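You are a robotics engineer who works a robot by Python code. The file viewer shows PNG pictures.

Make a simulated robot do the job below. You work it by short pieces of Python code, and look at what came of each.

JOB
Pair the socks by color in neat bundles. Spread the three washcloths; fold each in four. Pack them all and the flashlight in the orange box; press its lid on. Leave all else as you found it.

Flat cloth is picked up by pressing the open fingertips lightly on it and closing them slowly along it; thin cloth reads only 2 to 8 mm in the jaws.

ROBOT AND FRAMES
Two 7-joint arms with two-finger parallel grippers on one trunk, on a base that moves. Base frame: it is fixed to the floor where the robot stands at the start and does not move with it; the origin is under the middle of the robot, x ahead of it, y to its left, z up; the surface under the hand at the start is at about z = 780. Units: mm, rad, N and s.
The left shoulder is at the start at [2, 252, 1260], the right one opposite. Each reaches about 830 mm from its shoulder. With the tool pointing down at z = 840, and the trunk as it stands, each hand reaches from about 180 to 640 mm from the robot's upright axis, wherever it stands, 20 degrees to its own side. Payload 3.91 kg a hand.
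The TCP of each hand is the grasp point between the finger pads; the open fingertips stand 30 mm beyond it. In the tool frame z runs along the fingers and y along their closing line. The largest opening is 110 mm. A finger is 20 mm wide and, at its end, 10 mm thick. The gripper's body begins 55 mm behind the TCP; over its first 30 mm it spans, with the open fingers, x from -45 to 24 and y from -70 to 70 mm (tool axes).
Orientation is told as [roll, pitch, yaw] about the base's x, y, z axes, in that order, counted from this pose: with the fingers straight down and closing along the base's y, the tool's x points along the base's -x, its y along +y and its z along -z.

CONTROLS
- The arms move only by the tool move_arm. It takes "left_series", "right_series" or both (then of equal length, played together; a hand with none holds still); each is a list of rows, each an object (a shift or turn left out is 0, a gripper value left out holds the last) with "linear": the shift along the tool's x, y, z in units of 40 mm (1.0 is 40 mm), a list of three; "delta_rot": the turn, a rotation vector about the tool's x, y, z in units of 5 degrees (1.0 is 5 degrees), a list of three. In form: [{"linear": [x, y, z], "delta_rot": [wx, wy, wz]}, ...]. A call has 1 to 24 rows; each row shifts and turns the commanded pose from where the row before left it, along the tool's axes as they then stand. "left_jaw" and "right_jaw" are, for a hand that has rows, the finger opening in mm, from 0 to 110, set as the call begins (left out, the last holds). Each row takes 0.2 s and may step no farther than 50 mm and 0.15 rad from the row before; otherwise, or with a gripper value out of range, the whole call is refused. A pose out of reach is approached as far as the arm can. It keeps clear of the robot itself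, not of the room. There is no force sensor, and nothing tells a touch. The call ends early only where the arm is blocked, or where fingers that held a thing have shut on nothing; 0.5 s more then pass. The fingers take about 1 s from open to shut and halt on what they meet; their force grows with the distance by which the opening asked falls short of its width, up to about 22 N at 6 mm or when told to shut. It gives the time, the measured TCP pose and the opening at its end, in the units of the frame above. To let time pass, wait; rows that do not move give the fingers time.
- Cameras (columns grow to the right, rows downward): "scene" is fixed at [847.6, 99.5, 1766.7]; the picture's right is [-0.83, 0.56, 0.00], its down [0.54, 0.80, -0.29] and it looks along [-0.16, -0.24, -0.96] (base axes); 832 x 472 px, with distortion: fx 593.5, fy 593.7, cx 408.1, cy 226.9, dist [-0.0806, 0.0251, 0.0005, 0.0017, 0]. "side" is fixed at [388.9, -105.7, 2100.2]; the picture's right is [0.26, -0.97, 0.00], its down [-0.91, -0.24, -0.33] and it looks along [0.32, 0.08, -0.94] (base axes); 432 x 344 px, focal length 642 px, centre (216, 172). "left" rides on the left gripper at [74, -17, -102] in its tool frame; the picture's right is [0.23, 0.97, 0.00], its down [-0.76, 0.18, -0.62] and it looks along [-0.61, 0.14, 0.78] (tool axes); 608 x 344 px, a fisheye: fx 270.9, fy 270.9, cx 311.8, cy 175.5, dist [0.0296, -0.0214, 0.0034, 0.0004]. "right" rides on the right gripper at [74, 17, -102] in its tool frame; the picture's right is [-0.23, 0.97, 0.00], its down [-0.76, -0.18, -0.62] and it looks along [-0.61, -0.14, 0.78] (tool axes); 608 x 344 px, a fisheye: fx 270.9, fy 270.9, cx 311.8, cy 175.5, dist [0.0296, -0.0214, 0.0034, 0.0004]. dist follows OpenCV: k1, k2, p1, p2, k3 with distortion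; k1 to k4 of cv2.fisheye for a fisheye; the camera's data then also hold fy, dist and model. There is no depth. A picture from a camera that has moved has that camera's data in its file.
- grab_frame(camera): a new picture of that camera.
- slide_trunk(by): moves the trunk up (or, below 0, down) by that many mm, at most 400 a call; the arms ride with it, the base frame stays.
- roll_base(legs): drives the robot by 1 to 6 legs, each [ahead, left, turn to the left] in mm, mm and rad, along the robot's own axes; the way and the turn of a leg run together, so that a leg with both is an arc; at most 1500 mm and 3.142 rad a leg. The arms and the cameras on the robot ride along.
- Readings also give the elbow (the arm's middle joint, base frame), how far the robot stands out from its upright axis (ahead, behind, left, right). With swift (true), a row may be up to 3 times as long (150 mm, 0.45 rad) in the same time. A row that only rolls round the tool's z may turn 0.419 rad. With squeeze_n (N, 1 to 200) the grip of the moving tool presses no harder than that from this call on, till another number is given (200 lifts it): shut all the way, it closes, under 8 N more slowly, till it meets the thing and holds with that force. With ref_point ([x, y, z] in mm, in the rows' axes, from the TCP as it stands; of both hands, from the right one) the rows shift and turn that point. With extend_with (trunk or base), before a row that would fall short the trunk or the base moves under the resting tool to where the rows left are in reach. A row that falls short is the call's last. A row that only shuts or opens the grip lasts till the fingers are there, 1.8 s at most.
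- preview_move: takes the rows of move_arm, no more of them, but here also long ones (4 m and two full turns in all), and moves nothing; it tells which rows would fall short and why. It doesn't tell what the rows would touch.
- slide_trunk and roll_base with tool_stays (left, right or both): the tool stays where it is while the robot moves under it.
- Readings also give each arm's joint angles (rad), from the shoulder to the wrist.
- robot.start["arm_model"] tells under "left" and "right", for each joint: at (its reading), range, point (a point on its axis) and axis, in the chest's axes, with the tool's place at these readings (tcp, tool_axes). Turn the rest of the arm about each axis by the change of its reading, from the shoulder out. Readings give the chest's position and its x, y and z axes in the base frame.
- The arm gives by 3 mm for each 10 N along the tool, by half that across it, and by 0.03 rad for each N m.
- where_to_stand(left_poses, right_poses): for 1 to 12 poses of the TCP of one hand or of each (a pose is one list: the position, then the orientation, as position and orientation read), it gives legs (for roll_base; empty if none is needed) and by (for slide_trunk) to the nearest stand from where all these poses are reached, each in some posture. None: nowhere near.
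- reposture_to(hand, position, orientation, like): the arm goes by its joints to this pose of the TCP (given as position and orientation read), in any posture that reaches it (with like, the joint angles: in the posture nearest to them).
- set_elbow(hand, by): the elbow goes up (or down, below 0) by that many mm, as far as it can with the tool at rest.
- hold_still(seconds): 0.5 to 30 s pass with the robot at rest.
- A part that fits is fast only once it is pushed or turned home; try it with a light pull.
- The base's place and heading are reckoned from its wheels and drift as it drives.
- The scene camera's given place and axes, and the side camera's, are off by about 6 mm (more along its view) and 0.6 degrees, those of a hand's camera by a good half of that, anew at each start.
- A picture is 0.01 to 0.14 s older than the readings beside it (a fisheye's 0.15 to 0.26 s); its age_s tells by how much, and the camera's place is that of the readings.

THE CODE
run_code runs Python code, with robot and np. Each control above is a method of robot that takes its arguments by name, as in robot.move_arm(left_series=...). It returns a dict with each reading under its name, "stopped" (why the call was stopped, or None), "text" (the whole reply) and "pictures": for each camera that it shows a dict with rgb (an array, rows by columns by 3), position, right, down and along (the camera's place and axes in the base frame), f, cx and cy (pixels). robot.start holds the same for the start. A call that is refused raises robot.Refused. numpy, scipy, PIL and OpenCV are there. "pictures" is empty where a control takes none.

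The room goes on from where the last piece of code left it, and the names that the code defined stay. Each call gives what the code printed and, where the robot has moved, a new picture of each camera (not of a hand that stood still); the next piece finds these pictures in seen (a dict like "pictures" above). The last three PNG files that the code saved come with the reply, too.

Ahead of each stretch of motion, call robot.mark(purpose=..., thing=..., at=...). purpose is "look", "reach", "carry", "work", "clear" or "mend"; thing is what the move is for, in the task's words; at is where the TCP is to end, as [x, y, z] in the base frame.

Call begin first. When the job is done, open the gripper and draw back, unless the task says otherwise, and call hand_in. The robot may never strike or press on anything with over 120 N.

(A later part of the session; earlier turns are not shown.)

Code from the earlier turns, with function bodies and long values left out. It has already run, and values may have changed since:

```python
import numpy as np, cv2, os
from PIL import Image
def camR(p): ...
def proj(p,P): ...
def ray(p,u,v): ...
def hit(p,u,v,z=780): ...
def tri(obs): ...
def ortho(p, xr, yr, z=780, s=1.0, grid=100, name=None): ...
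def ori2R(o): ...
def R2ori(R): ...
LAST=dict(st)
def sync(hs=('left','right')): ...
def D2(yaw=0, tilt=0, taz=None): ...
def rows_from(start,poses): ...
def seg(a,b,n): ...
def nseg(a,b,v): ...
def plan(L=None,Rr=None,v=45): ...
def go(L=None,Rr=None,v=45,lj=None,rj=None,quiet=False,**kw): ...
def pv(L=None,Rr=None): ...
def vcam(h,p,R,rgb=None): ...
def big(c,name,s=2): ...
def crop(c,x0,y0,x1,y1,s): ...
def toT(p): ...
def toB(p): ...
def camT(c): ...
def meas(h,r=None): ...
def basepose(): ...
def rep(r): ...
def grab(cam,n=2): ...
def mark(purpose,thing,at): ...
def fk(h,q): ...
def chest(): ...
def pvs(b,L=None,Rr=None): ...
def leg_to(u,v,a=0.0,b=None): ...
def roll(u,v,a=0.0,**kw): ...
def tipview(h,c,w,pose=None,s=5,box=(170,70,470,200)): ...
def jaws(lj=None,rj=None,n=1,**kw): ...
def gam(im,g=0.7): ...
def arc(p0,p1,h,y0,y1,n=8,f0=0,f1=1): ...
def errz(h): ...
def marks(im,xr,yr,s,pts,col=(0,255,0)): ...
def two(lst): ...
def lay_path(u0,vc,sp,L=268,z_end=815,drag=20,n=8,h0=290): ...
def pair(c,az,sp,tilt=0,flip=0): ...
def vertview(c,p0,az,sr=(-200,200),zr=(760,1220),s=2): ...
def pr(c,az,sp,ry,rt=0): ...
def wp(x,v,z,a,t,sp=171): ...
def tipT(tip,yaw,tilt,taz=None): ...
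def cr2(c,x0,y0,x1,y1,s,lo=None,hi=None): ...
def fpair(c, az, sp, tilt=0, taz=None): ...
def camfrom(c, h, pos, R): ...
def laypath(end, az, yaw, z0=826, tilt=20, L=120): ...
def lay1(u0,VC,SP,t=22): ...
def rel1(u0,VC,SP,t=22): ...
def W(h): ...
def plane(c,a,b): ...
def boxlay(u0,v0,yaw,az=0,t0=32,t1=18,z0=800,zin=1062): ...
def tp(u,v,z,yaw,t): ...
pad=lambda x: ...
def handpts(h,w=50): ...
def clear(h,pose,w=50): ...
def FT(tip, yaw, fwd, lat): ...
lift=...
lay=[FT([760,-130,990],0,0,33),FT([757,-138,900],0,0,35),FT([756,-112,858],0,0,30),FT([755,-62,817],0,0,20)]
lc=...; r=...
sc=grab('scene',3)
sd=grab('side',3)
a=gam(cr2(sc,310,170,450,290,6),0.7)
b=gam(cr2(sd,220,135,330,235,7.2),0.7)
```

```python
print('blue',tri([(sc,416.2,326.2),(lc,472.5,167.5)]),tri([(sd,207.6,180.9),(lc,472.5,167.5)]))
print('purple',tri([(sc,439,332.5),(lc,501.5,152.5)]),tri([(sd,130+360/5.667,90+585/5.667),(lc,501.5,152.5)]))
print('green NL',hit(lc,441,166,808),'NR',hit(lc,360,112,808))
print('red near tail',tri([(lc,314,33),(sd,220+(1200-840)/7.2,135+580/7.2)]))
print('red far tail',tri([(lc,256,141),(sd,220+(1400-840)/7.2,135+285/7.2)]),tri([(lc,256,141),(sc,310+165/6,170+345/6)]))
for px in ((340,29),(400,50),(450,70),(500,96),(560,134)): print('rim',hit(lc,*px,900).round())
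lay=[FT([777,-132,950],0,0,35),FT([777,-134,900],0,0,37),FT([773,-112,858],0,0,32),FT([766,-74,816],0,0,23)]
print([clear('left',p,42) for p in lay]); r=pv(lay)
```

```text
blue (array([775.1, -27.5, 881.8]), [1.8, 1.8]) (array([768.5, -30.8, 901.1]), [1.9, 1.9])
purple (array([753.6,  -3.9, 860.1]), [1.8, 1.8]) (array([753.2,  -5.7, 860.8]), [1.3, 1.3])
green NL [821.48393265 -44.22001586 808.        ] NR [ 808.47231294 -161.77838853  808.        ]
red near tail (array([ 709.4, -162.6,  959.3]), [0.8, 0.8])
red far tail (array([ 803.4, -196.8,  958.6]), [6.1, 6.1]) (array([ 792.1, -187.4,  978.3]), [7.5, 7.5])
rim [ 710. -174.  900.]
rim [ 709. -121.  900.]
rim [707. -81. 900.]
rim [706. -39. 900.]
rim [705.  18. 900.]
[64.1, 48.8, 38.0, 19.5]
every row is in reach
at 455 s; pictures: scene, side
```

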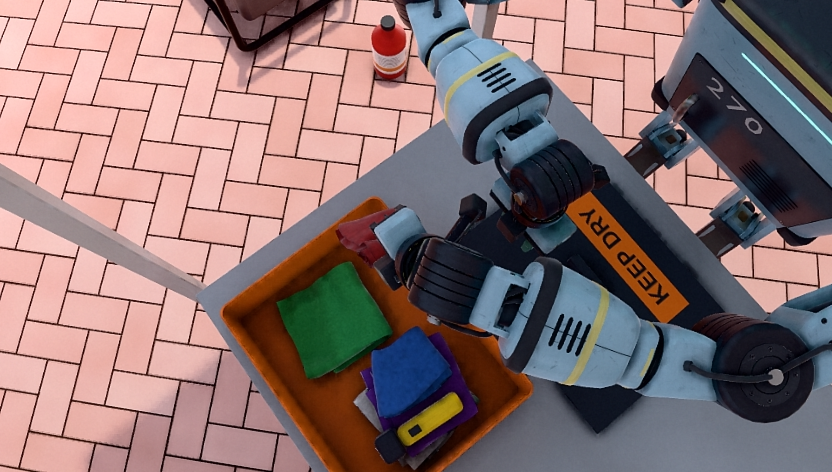

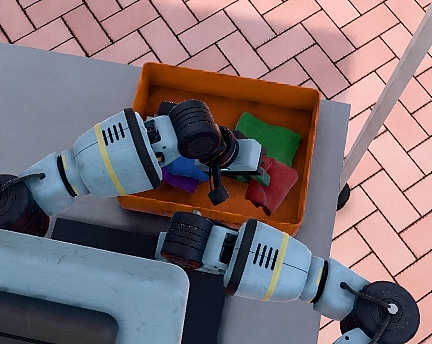

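```python
lay=[FT([776,-131,950],0,0,35),FT([775,-132,900],0,0,36),FT([770,-112,860],0,0,31),FT([762,-80,822],0,0,22)]
print([clear('left',p,42) for p in lay]); r=pv(lay)
if 'every row' in r['text']:
    mark('carry','red sock bundle',lay[-1][0])
    r=go(lay,None,v=[25,25,20,15])
    print(W('left'),errz('left'))
    lc=grab('left',2); big(lc,'a.png',2)
```

```text
[63.2, 48.0, 35.0, 26.3]
every row is in reach
t=458.1 stopped=None
 left: [761.3 -70.1 850.7] rpy=[-22.    0.1   0.2] w=15.4 err=[-0.7 -1.3  0.9] q=[1.553, -0.239, -1.504, 0.623, 1.517, -1.094, 0.798] elbow=[ 549.  215. 1094.]
 right: [588.5 -40.5 950.5] rpy=[-0.1  0.  -0.1] w=35.5 err=[-1.5 -0.5  0.5] q=[1.625, 0.597, -1.457, 2.103, 1.346, -1.649, 1.484] elbow=[ 532. -344. 1124.]
 base [2.10716e+02 7.15120e+01 1.00000e-03] trunk [-458.0, 56.0]
15.4 0.8844843629963179
at 458 s; pictures: scene, left, side, a.png
```

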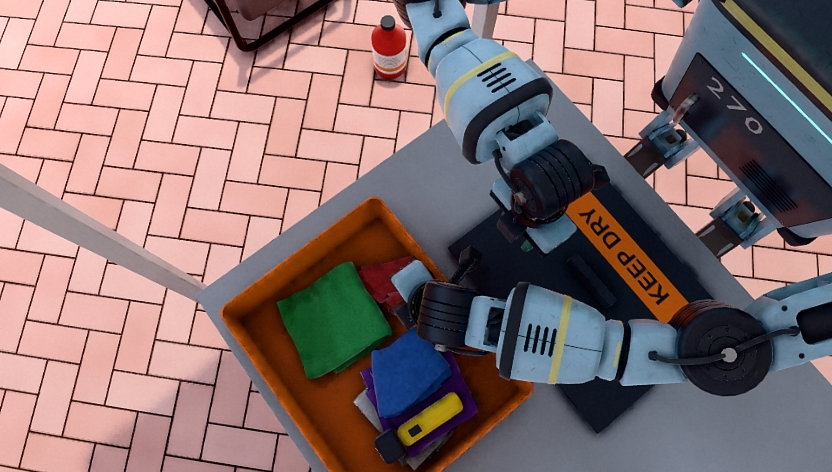

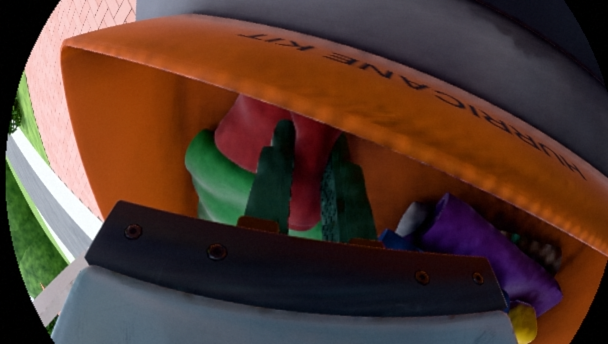

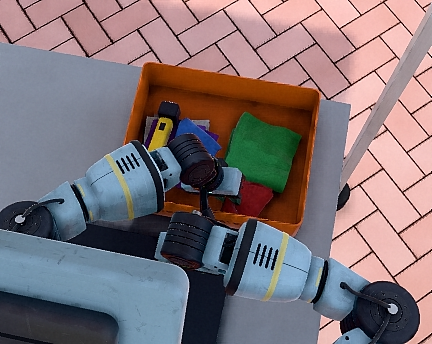

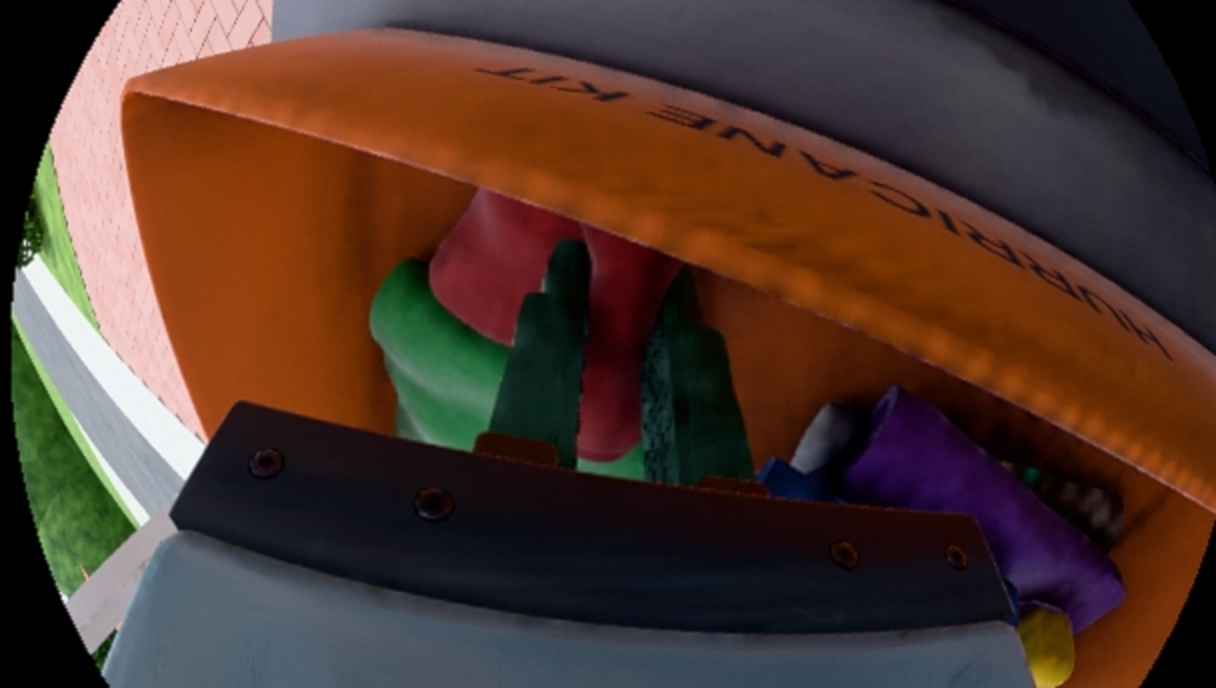

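```python
rel=[FT([762,-78,819],0,0,22),FT([762,-73,820],0,0,22),FT([762,-66,838],0,0,23),FT([762,-54,880],0,0,24),FT([760,-20,960],0,0,25)]
park=[tipT([740,170,1000],-30,35,-70),tipT([718,310,925],-62,52,-62)]
print([clear('left',p,42) for p in rel+park]); r=pv(rel+park)
if 'every row' in r['text']:
    mark('clear','red sock bundle',park[-1][0])
    r=go(rel+park,None,v=[2,2.5,8,16,30,45,40],lj=42)
    print(W('left'))
```

```text
[23.3, 24.3, 27.0, 39.0, 60.2, 95.6, 144.1]
every row is in reach
t=463.7 stopped=None
 left: [706.6 330.  944.5] rpy=[  0.2 -52.  -62.3] w=42.5 err=[-0.3 -0.9  1. ] q=[1.274, 1.19, -1.22, 1.857, 1.878, -0.628, -0.777] elbow=[ 379.  621. 1121.]
 right: [588.5 -40.5 950.5] rpy=[-0.1  0.  -0.1] w=35.5 err=[-1.5 -0.5  0.5] q=[1.625, 0.597, -1.456, 2.103, 1.347, -1.649, 1.484] elbow=[ 532. -344. 1123.]
 base [2.10716e+02 7.15120e+01 1.00000e-03] trunk [-458.0, 56.0]
42.5
at 464 s; pictures: scene, left, side
```

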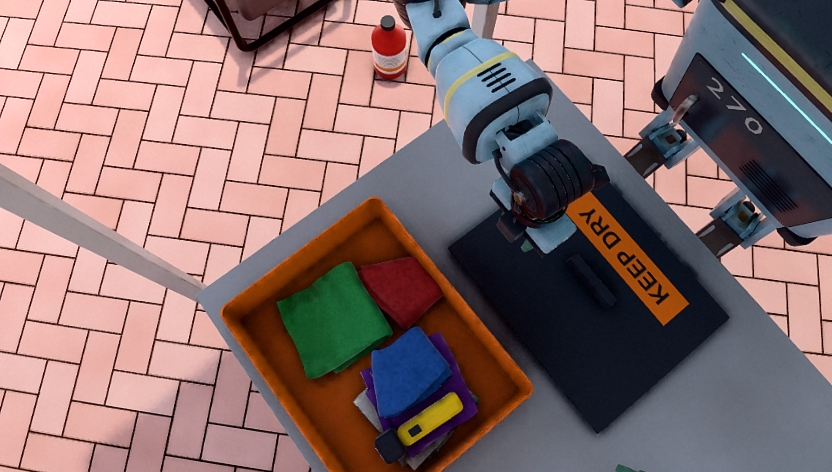

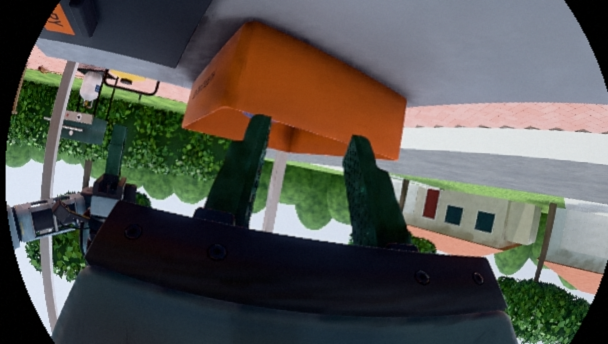

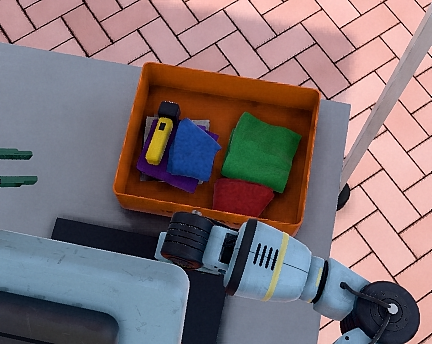

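```python
SC0=grab('scene',6); SD0=grab('side',6); LC0=grab('left',6); RC0=grab('right',6)
Image.fromarray(gam(cr2(SC0,210,185,545,472,3.6),0.75)).save('a.png')
im=gam(cr2(LC0,0,0,450,200,3.4),0.6)[::-1,::-1]; Image.fromarray(im).save('b.png')
Image.fromarray(gam(cr2(RC0,0,0,608,344,2.2),0.7)).save('c.png')
```

```text
at 464 s; pictures: a.png, b.png, c.png
```

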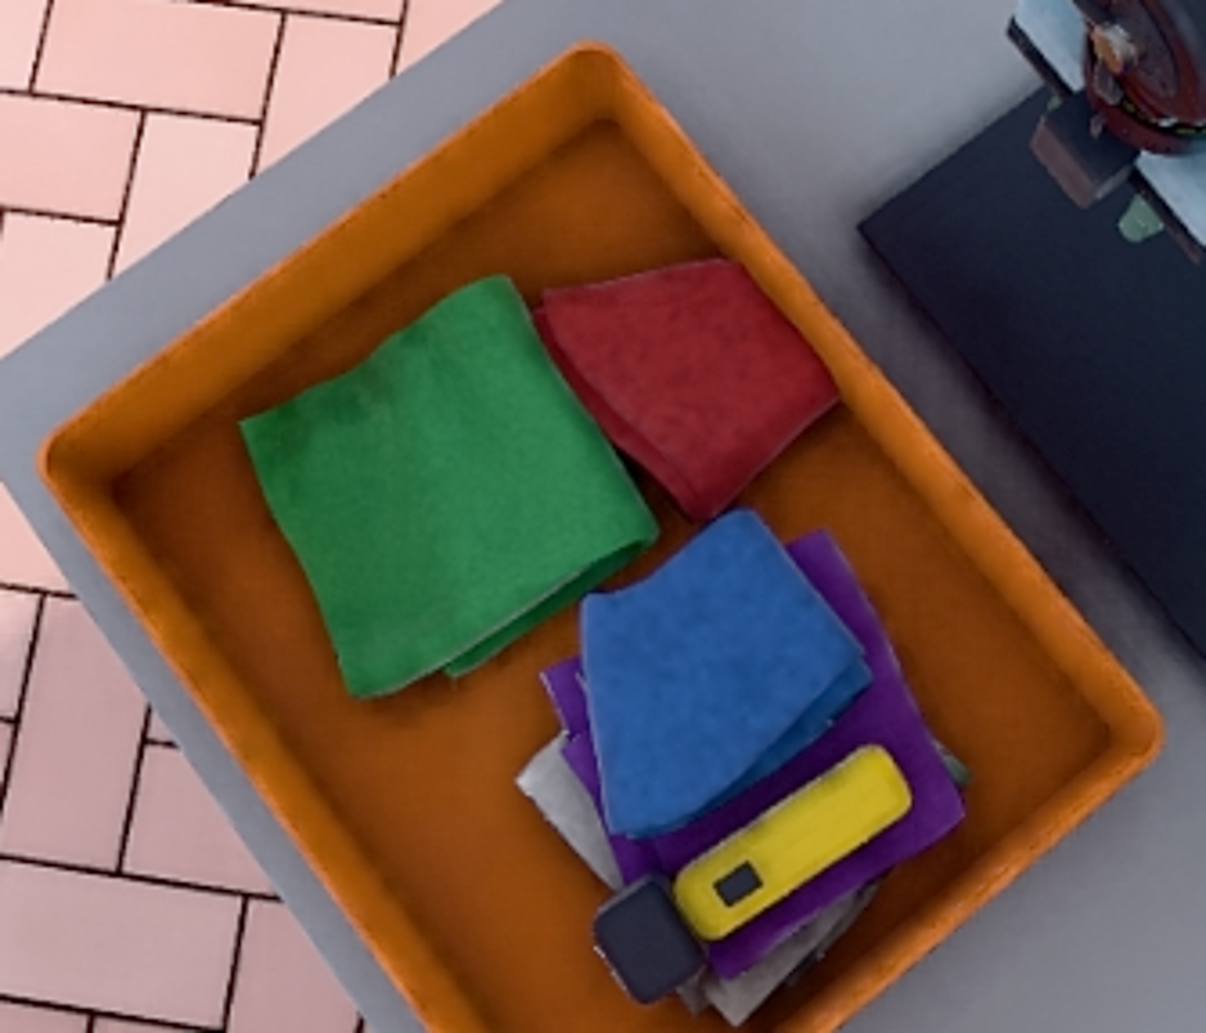

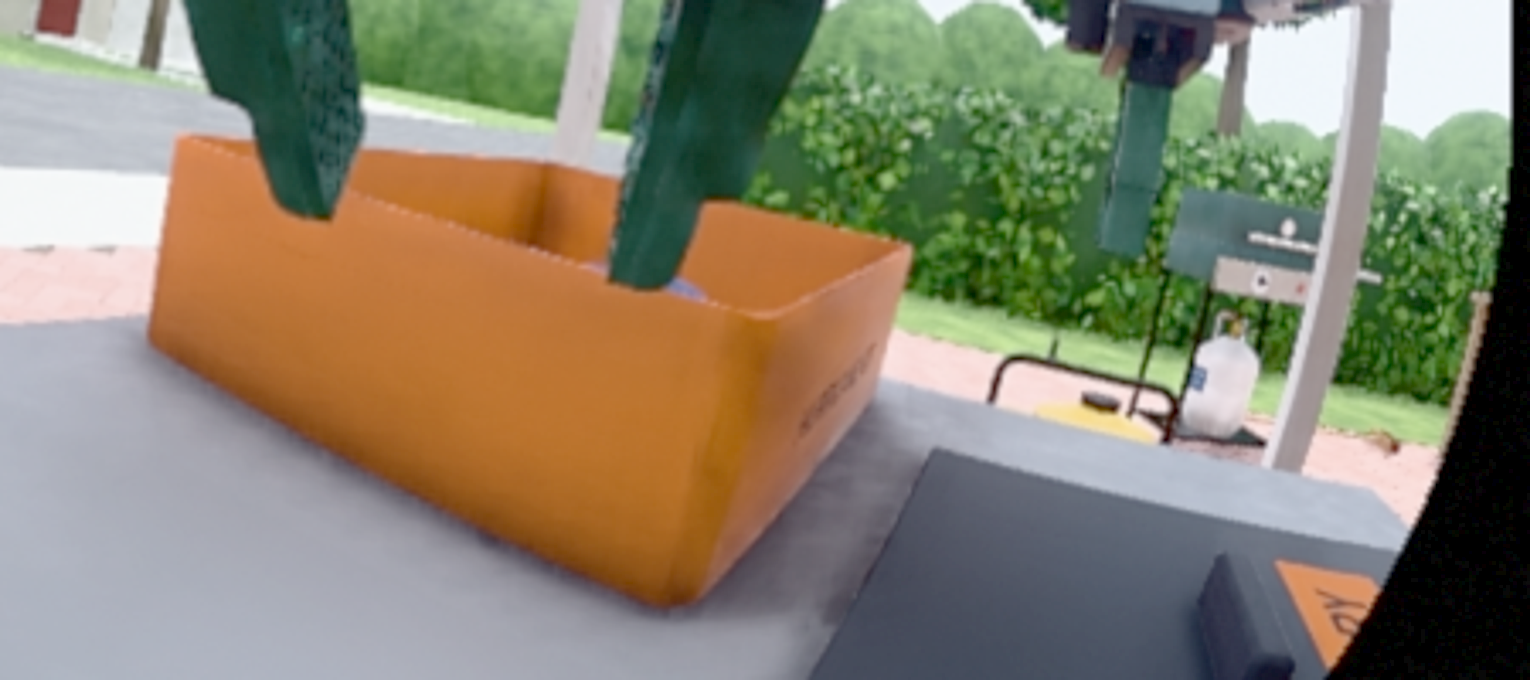

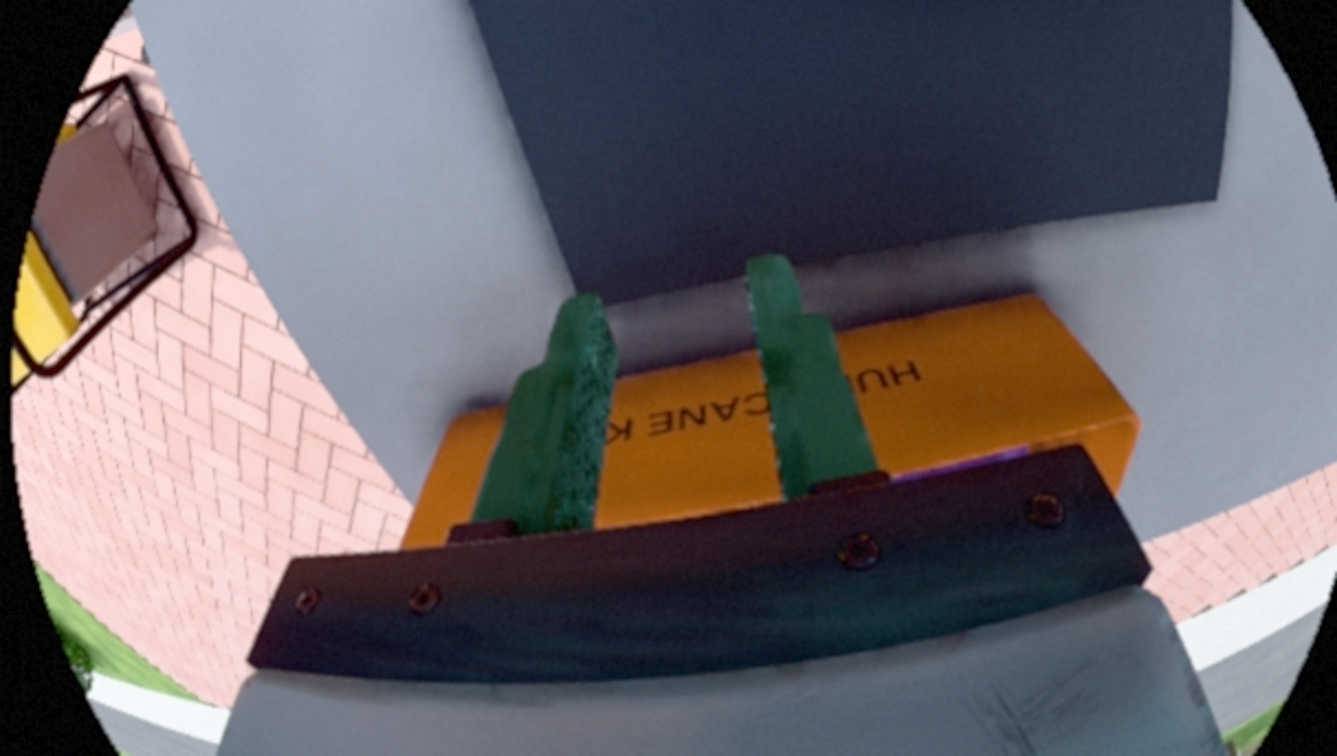

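```python
from scipy.ndimage import map_coordinates, gaussian_filter1d
def samp(c,P):
    uv=proj(c,P); im=c['rgb'].astype(float)
    return np.stack([map_coordinates(im[...,k],[uv[...,1],uv[...,0]],order=1,mode='nearest') for k in range(3)],-1),uv
def edge(c,axis,pos,rng,z,out,feat,hw=12,step=6,dbg=False):
    # axis 0: edge at u=pos running along v; out=+1/-1 outward direction; feat(rgb) high inside
    ts=np.arange(rng[0],rng[1]+.1,step); ds=np.arange(-hw,hw+.01,0.25); res=[]
    H,Wd=c['rgb'].shape[:2]
    for t in ts:
        P=np.zeros((5,len(ds),3)); P[...,2]=z
        P[...,axis]=pos+out*ds; P[...,1-axis]=t+np.linspace(-2,2,5)[:,None]
        s,uv=samp(c,P)
        if uv.min()<1 or uv[...,0].max()>Wd-2 or uv[...,1].max()>H-2: continue
        f=feat(s.mean(0)); g=-gaussian_filter1d(f,4,order=1); i=np.argmax(g)
        if 3<i<len(ds)-4:
            w=np.clip(g-0.5*g[i],0,None); w[np.abs(ds-ds[i])>4]=0
            res.append((t,pos+out*(w@ds)/w.sum(),g[i]))
    res=np.array(res)
    if len(res)<4: return None
    keep=res[:,2]>0.35*np.median(res[:,2])
    tm=np.mean(rng)
    for _ in range(6):
        p=np.polyfit(res[keep,0]-tm,res[keep,1],1); e=res[:,1]-np.polyval(p,res[:,0]-tm)
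        keep=np.abs(e)<max(0.5,2.5*1.48*np.median(np.abs(e[keep])))
    ang=np.degrees(np.arctan(p[0]))*(-1 if axis==0 else 1)
    return dict(pos=round(p[1],1),at=tm,ang=round(ang,2),n=int(keep.sum()),sd=round(e[keep].std(),2),p=p)
orange=lambda s:(s[...,0]-s[...,2])
dark=lambda s:-(s@np.array([.3,.59,.11]))
def show(n,e): print(n,None if e is None else {k:v for k,v in e.items() if k!='p'})
for nm,c,nu in (('scene',SC0,(703,998,-224,148)),('side',SD0,(714,1008,-226,151))):
    print(nm,np.round(c['position']))
    show(' near',edge(c,0,nu[0],(-190,120),900,-1,orange)); show(' far',edge(c,0,nu[1],(-190,120),900,1,orange))
    show(' right',edge(c,1,nu[2],(730,975),900,-1,orange)); show(' left',edge(c,1,nu[3],(730,975),900,1,orange))
c=SC0
print('lid scene')
show(' near',edge(c,0,358,(60,255),795,-1,dark)); show(' far',edge(c,0,655,(-100,255),795,1,dark))
show(' right',edge(c,1,-110,(585,645),795,-1,dark)); show(' left',edge(c,1,264,(370,645),795,1,dark))
ortho(SC0,(320,1030),(-260,300),900,1.5,50,'a.png'); ortho(SD0,(620,1030),(-260,300),900,2,50,'b.png'); ortho(SC0,(320,700),(-150,300),795,2.4,50,'c.png');
```

```text
scene [ 852.   51. 1767.]
 near {'pos': np.float64(698.7), 'at': np.float64(-35.0), 'ang': np.float64(1.05), 'n': 52, 'sd': np.float64(0.13)}
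 far {'pos': np.float64(996.8), 'at': np.float64(-35.0), 'ang': np.float64(1.03), 'n': 39, 'sd': np.float64(0.07)}
 right {'pos': np.float64(-227.0), 'at': np.float64(852.5), 'ang': np.float64(1.14), 'n': 41, 'sd': np.float64(0.08)}
 left {'pos': np.float64(150.9), 'at': np.float64(852.5), 'ang': np.float64(1.17), 'n': 21, 'sd': np.float64(0.1)}
side [ 382. -128. 2100.]
 near {'pos': np.float64(707.8), 'at': np.float64(-35.0), 'ang': np.float64(0.22), 'n': 52, 'sd': np.float64(2.88)}
 far {'pos': np.float64(1009.9), 'at': np.float64(-35.0), 'ang': np.float64(1.13), 'n': 51, 'sd': np.float64(0.3)}
 right {'pos': np.float64(-224.9), 'at': np.float64(852.5), 'ang': np.float64(1.03), 'n': 41, 'sd': np.float64(0.19)}
 left {'pos': np.float64(152.7), 'at': np.float64(852.5), 'ang': np.float64(1.12), 'n': 41, 'sd': np.float64(0.15)}
lid scene
 near {'pos': np.float64(359.1), 'at': np.float64(157.5), 'ang': np.float64(-1.85), 'n': 21, 'sd': np.float64(6.27)}
 far {'pos': np.float64(653.4), 'at': np.float64(77.5), 'ang': np.float64(0.3), 'n': 48, 'sd': np.float64(0.59)}
 right {'pos': np.float64(-111.1), 'at': np.float64(615.0), 'ang': np.float64(0.14), 'n': 10, 'sd': np.float64(0.12)}
 left {'pos': np.float64(270.5), 'at': np.float64(507.5), 'ang': np.float64(0.15), 'n': 43, 'sd': np.float64(0.2)}
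at 464 s; pictures: a.png, b.png, c.png
```

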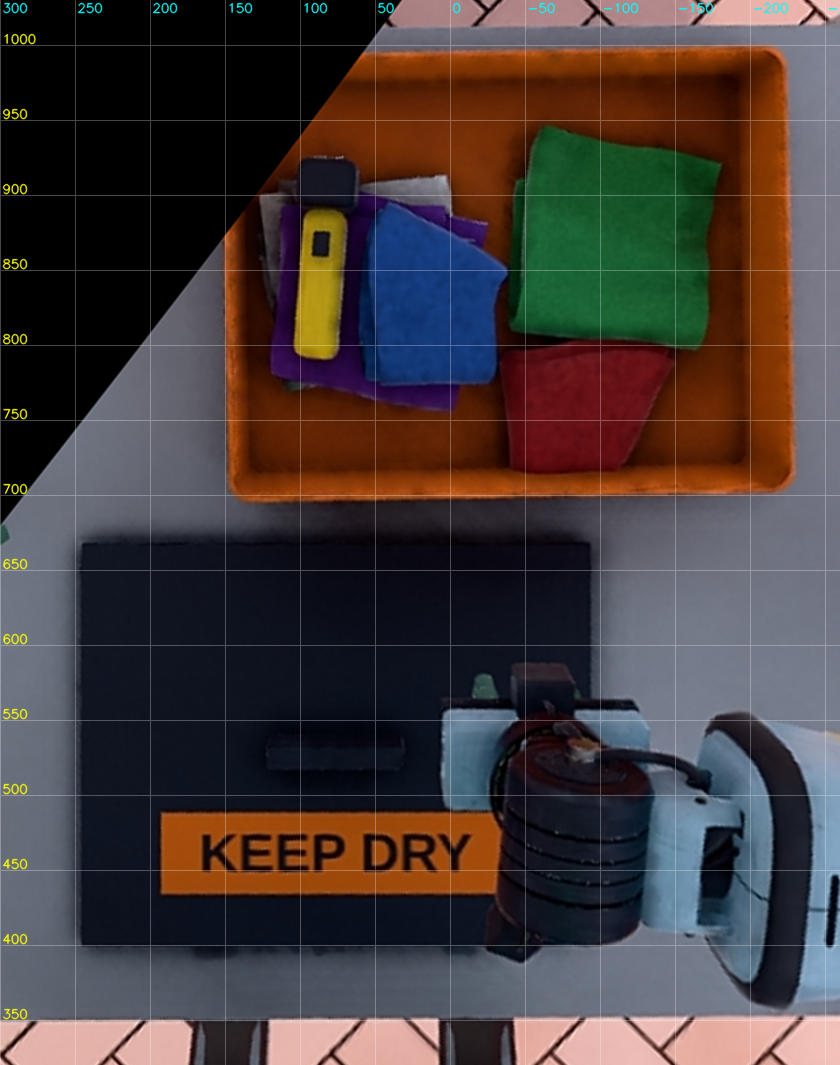

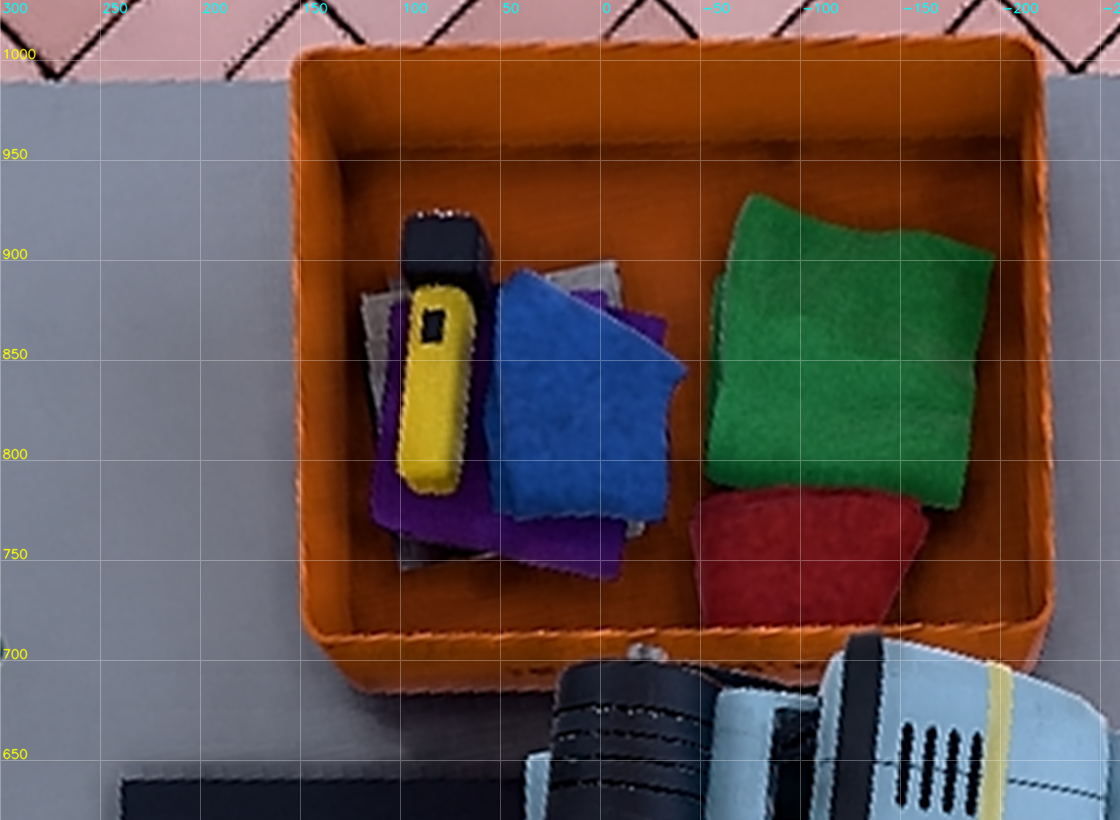

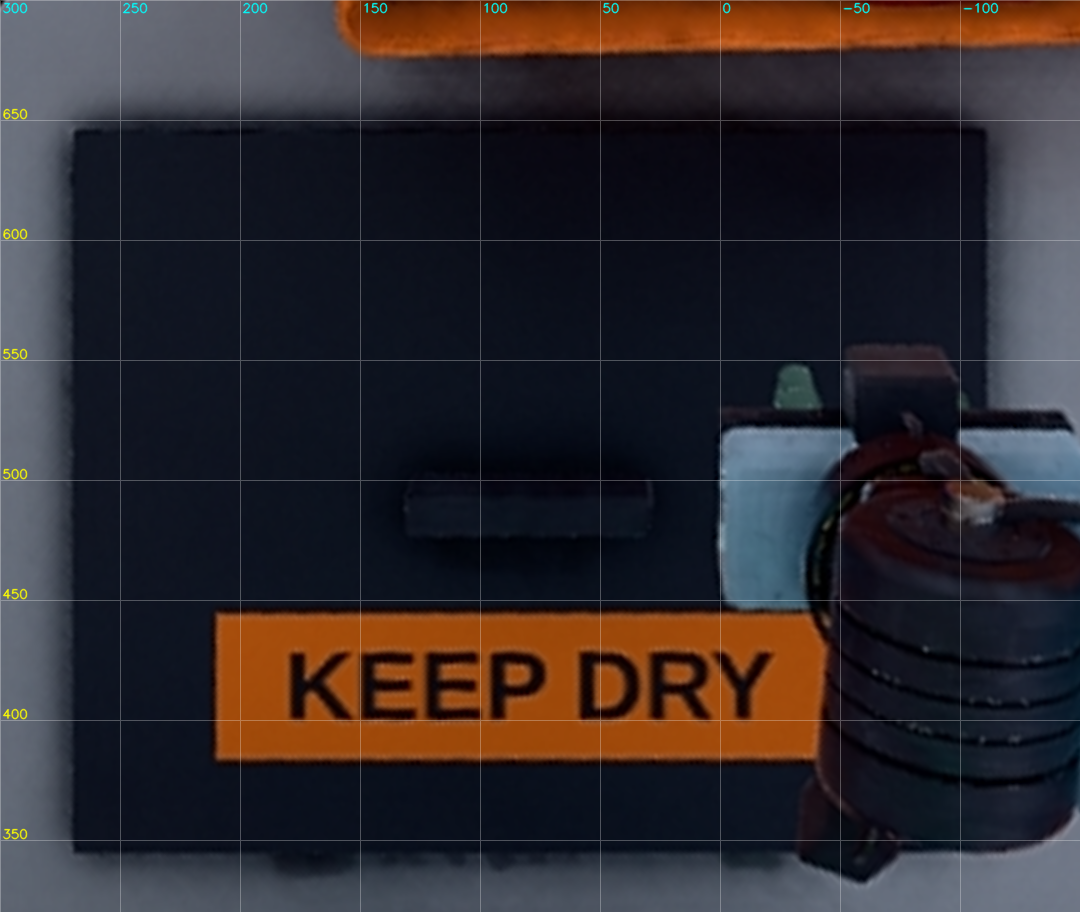

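```python
print(LAST['stands out'],LAST['chest position'],LAST["right joints allow a turn about the tool's z of"] )
def lidpath(du=0):
    return [tp(520,50,880,-80,0),tp(500,78,850,-90,0),tp(500,78,797,-90,0),tp(505,76,950,-90,0),tp(850+du,-38,950,-89,0),tp(850+du,-38,915,-89,0),tp(850+du,-38,890,-89,0)]
for du in (0,10,20): r=pv(None,lidpath(du))
for b in ((210.7,130),(210.7,200)):
    for du in (0,15,30): print(b,du,end=' '); r=pvs(b,None,lidpath(du))
am=robot.start['arm_model']['right']
print({k:(v if k!='joints' else None) for k,v in am.items()} if isinstance(am,dict) else am)
```

```text
[540.0, 280.0, 620.0, 480.0] [228.4, 84.7, 1208.3] [1.571, -4.538]
right hand would fall short: row 2, 3, 4, 5 (row 2: joint 6, 7 at its end (1 is at the shoulder); short by 34.0 mm and 0.14 rad; another posture of the arm reaches the last pose; with extend_with the robot looks for a place from which the rows are in reach)
right hand would fall short: row 2, 3, 4, 5 (row 2: joint 6, 7 at its end (1 is at the shoulder); short by 34.0 mm and 0.14 rad; another posture of the arm reaches the last pose; with extend_with the robot looks for a place from which the rows are in reach)
right hand would fall short: row 2, 3, 4, 5 (row 2: joint 6, 7 at its end (1 is at the shoulder); short by 34.0 mm and 0.14 rad; another posture of the arm reaches the last pose; with extend_with the robot looks for a place from which the rows are in reach)
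(210.7, 130) 0 right hand would fall short: row 2, 4, 5 (row 2: joint 6, 7 at its end (1 is at the shoulder); short by 20.0 mm and 0.087 rad; another posture of the arm reaches the last pose; with extend_with the robot looks for a place from which the rows are in reach)
(210.7, 130) 15 right hand would fall short: row 2, 4, 5 (row 2: joint 6, 7 at its end (1 is at the shoulder); short by 20.0 mm and 0.087 rad; another posture of the arm reaches the last pose; with extend_with the robot looks for a place from which the rows are in reach)
(210.7, 130) 30 right hand would fall short: row 2, 4, 5 (row 2: joint 6, 7 at its end (1 is at the shoulder); short by 20.0 mm and 0.087 rad; another posture of the arm reaches the last pose; with extend_with the robot looks for a place from which the rows are in reach)
(210.7, 200) 0 right hand would fall short: row 4, 5 (row 4: joint 6, 7 at its end (1 is at the shoulder); short by 82.0 mm and 0.0 rad; another posture of the arm reaches the last pose; with extend_with the robot looks for a place from which the rows are in reach)
(210.7, 200) 15 right hand would fall short: row 4, 5 (row 4: joint 6, 7 at its end (1 is at the shoulder); short by 82.0 mm and 0.0 rad; another posture of the arm reaches the last pose; with extend_with the robot looks for a place from which the rows are in reach)
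(210.7, 200) 30 right hand would fall short: row 4, 5 (row 4: joint 6, 7 at its end (1 is at the shoulder); short by 82.0 mm and 0.0 rad; another posture of the arm reaches the last pose; with extend_with the robot looks for a place from which the rows are in reach)
{'at': [1.29538, 0.66846, -1.27182, 2.1656, 1.33937, -1.78547, 1.42419], 'range': [[-1.15192, 2.96706], [-0.40143, 2.56563], [-2.56563, 2.56563], [0.03491, 2.51327], [-2.86234, 2.86234], [-2.00713, 2.00713], [-3.00197, 3.00197]], 'point': [[20.0, -182.0, 0.0], [20.0, -252.0, 0.0], [95.4, -313.9, -21.3], [290.8, -435.8, -67.4], [331.8, -343.4, -48.9], [355.9, -141.1, -2.7], [362.4, -141.5, -57.3]], 'axis': [[0.0, -1.0, 0.0], [-0.272, 0.0, -0.9623], [0.7552, -0.6198, -0.2134], [0.0842, -0.2312, 0.9693], [0.1152, 0.9684, 0.221], [0.9827, -0.1437, 0.1171], [0.1173, -0.0074, -0.9931]], 'slides': [False, False, False, False, False, False, False], 'tcp': [378.2, -142.5, -191.4], 'tool_axes': [[-0.9931, -0.0025, -0.1173], [-0.0016, 1.0, -0.0076], [0.1173, -0.0074, -0.9931]]}
at 464 s; pictures: scene, side
```

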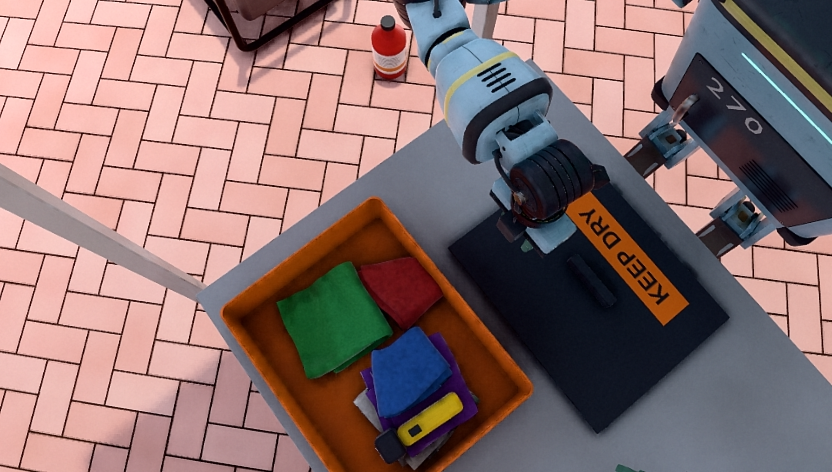

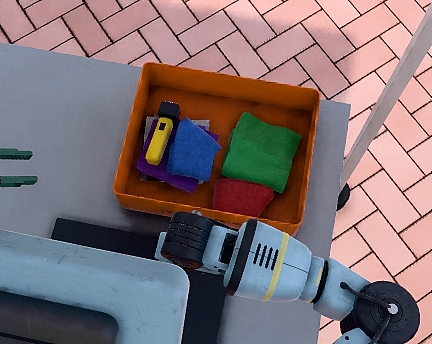

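```python
def lidpath(du=0):
    return [tp(530,40,885,65,0),tp(500,78,850,90,0),tp(500,78,797,90,0),tp(505,76,950,90,0),tp(850+du,-38,950,91,0),tp(850+du,-38,915,91,0),tp(850+du,-38,890,91,0)]
for du in (0,10,20): r=pv(None,lidpath(du))
for b in ((210.7,130),(210.7,200)):
    for du in (0,15,30): print(b,du,end=' '); r=pvs(b,None,lidpath(du))
```

```text
every row is in reach
every row is in reach
every row is in reach
(210.7, 130) 0 every row is in reach
(210.7, 130) 15 every row is in reach
(210.7, 130) 30 every row is in reach
(210.7, 200) 0 every row is in reach
(210.7, 200) 15 every row is in reach
(210.7, 200) 30 every row is in reach
at 464 s; pictures: scene, side
```

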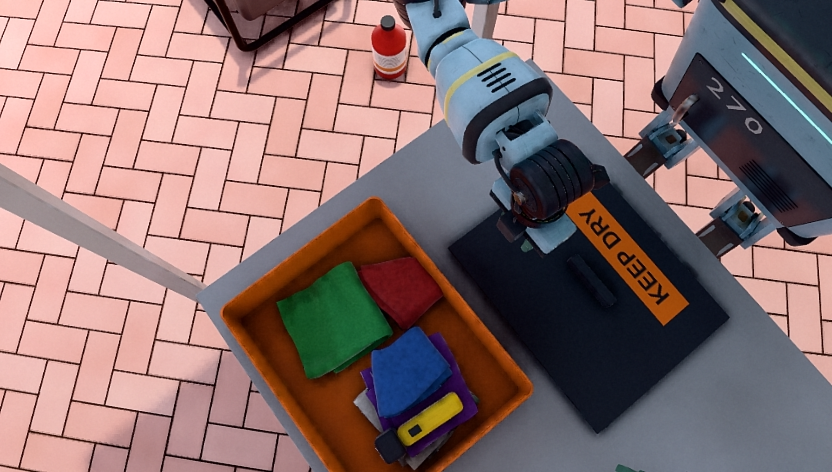

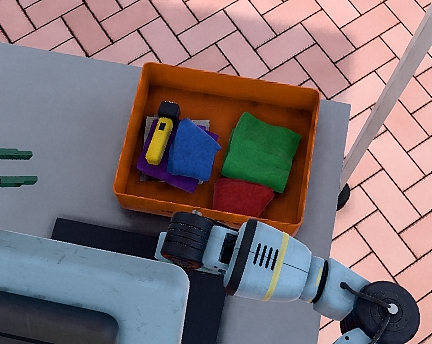

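```python
path=[tp(535,35,890,55,0),tp(502,78,858,90,0)]
mark('reach','lid',path[-1][0])
r=go(None,path,v=[40,30],rj=46)
RC1=grab('right',5); SC1=grab('scene',4)
Image.fromarray(gam(cr2(RC1,0,0,608,344,2.2),0.55)).save('a.png')
im=ortho(RC1,(330,690),(-140,290),797,2.4,50); Image.fromarray(gam(im,0.55)).save('b.png')
```

```text
t=466.7 stopped=None
 left: [706.4 329.7 944.5] rpy=[  0.2 -51.9 -62.3] w=42.5 err=[-0.5 -1.2  1. ] q=[1.307, 1.196, -1.264, 1.857, 1.894, -0.614, -0.785] elbow=[ 380.  622. 1126.]
 right: [500.   77.1 888.5] rpy=[ 0.1  0.2 90.1] w=45.6 err=[-2.  -0.9  0.5] q=[1.62, 0.211, -1.724, 2.066, 1.225, -1.525, 0.312] elbow=[ 568. -222. 1104.]
 base [2.1071e+02 7.1412e+01 1.0000e-03] trunk [-458.0, 56.0]
at 467 s; pictures: scene, right, side, a.png, b.png
```

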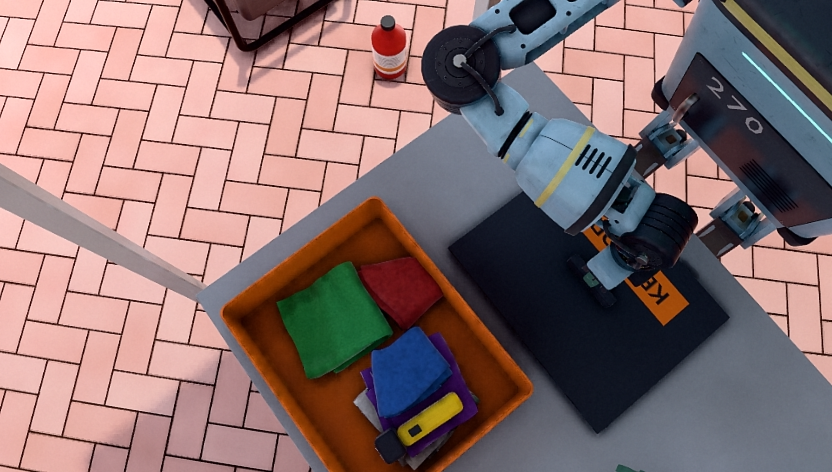

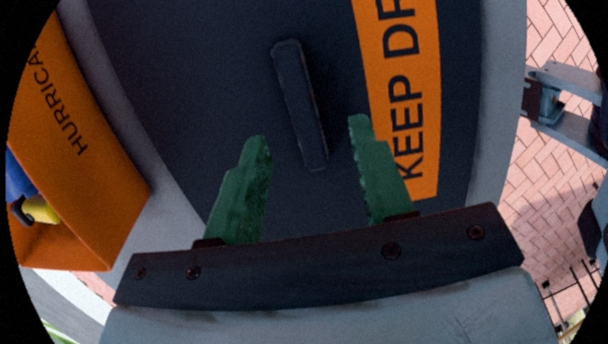

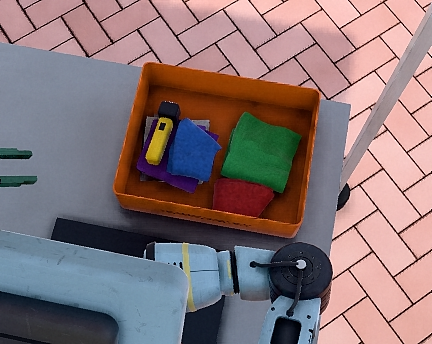

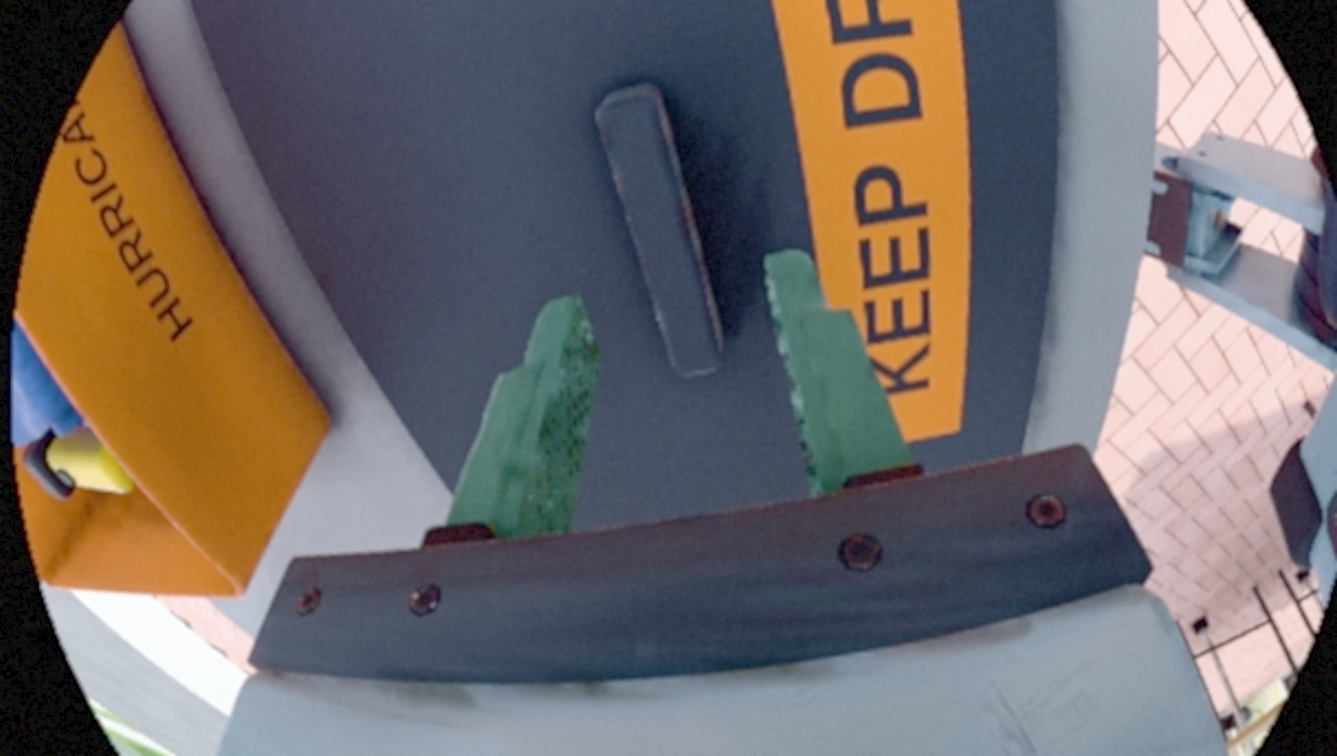

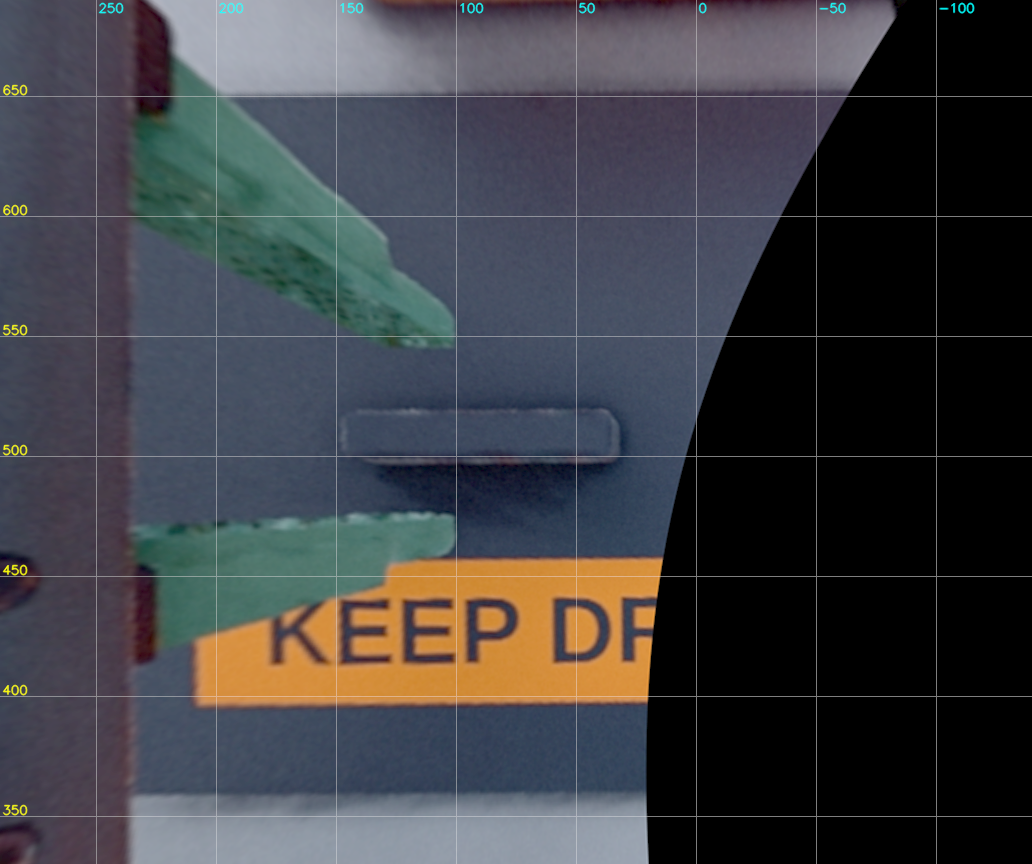

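```python
g=tp(505.8,80.7,793.5,90.1,0)
mark('reach','lid',g[0])
r=go(None,[tp(505.8,80.7,815,90.1,0),g],v=[22,10])
print('errz',errz('right'))
if errz('right')<3 and not r['stopped']:
    jaws(rj=0,squeeze_n=200)
    print(W('right'),errz('right'))
RC2=grab('right',5); SC2=grab('scene',4)
Image.fromarray(gam(cr2(RC2,0,0,608,344,2.2),0.55)).save('a.png')
```

```text
t=468.1 stopped=None
 left: [706.4 329.9 944.8] rpy=[  0.2 -51.9 -62.3] w=42.5 err=[-0.5 -1.   1.3] q=[1.307, 1.196, -1.262, 1.857, 1.894, -0.616, -0.785] elbow=[ 380.  622. 1126.]
 right: [503.8  80.2 823.7] rpy=[ 0.2  0.2 90. ] w=45.6 err=[-2.  -0.5  0.2] q=[1.517, 0.199, -1.813, 1.948, 1.098, -1.436, 0.257] elbow=[ 555. -218. 1069.]
 base [2.10716e+02 7.15120e+01 1.00000e-03] trunk [-458.0, 56.0]
errz 0.1999999999999318
t=468.8 stopped=None
 left: [706.4 329.9 944.7] rpy=[  0.2 -51.9 -62.3] w=42.5 err=[-0.5 -1.   1.2] q=[1.307, 1.196, -1.262, 1.857, 1.894, -0.616, -0.785] elbow=[ 380.  622. 1126.]
 right: [503.9  80.2 823.7] rpy=[ 0.1  0.2 90. ] w=17.8 err=[-1.9 -0.5  0.2] q=[1.517, 0.199, -1.813, 1.948, 1.098, -1.436, 0.257] elbow=[ 555. -218. 1069.]
 base [2.10716e+02 7.15120e+01 1.00000e-03] trunk [-458.0, 56.0]
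17.8 0.1999999999999318
at 469 s; pictures: scene, right, side, a.png
```

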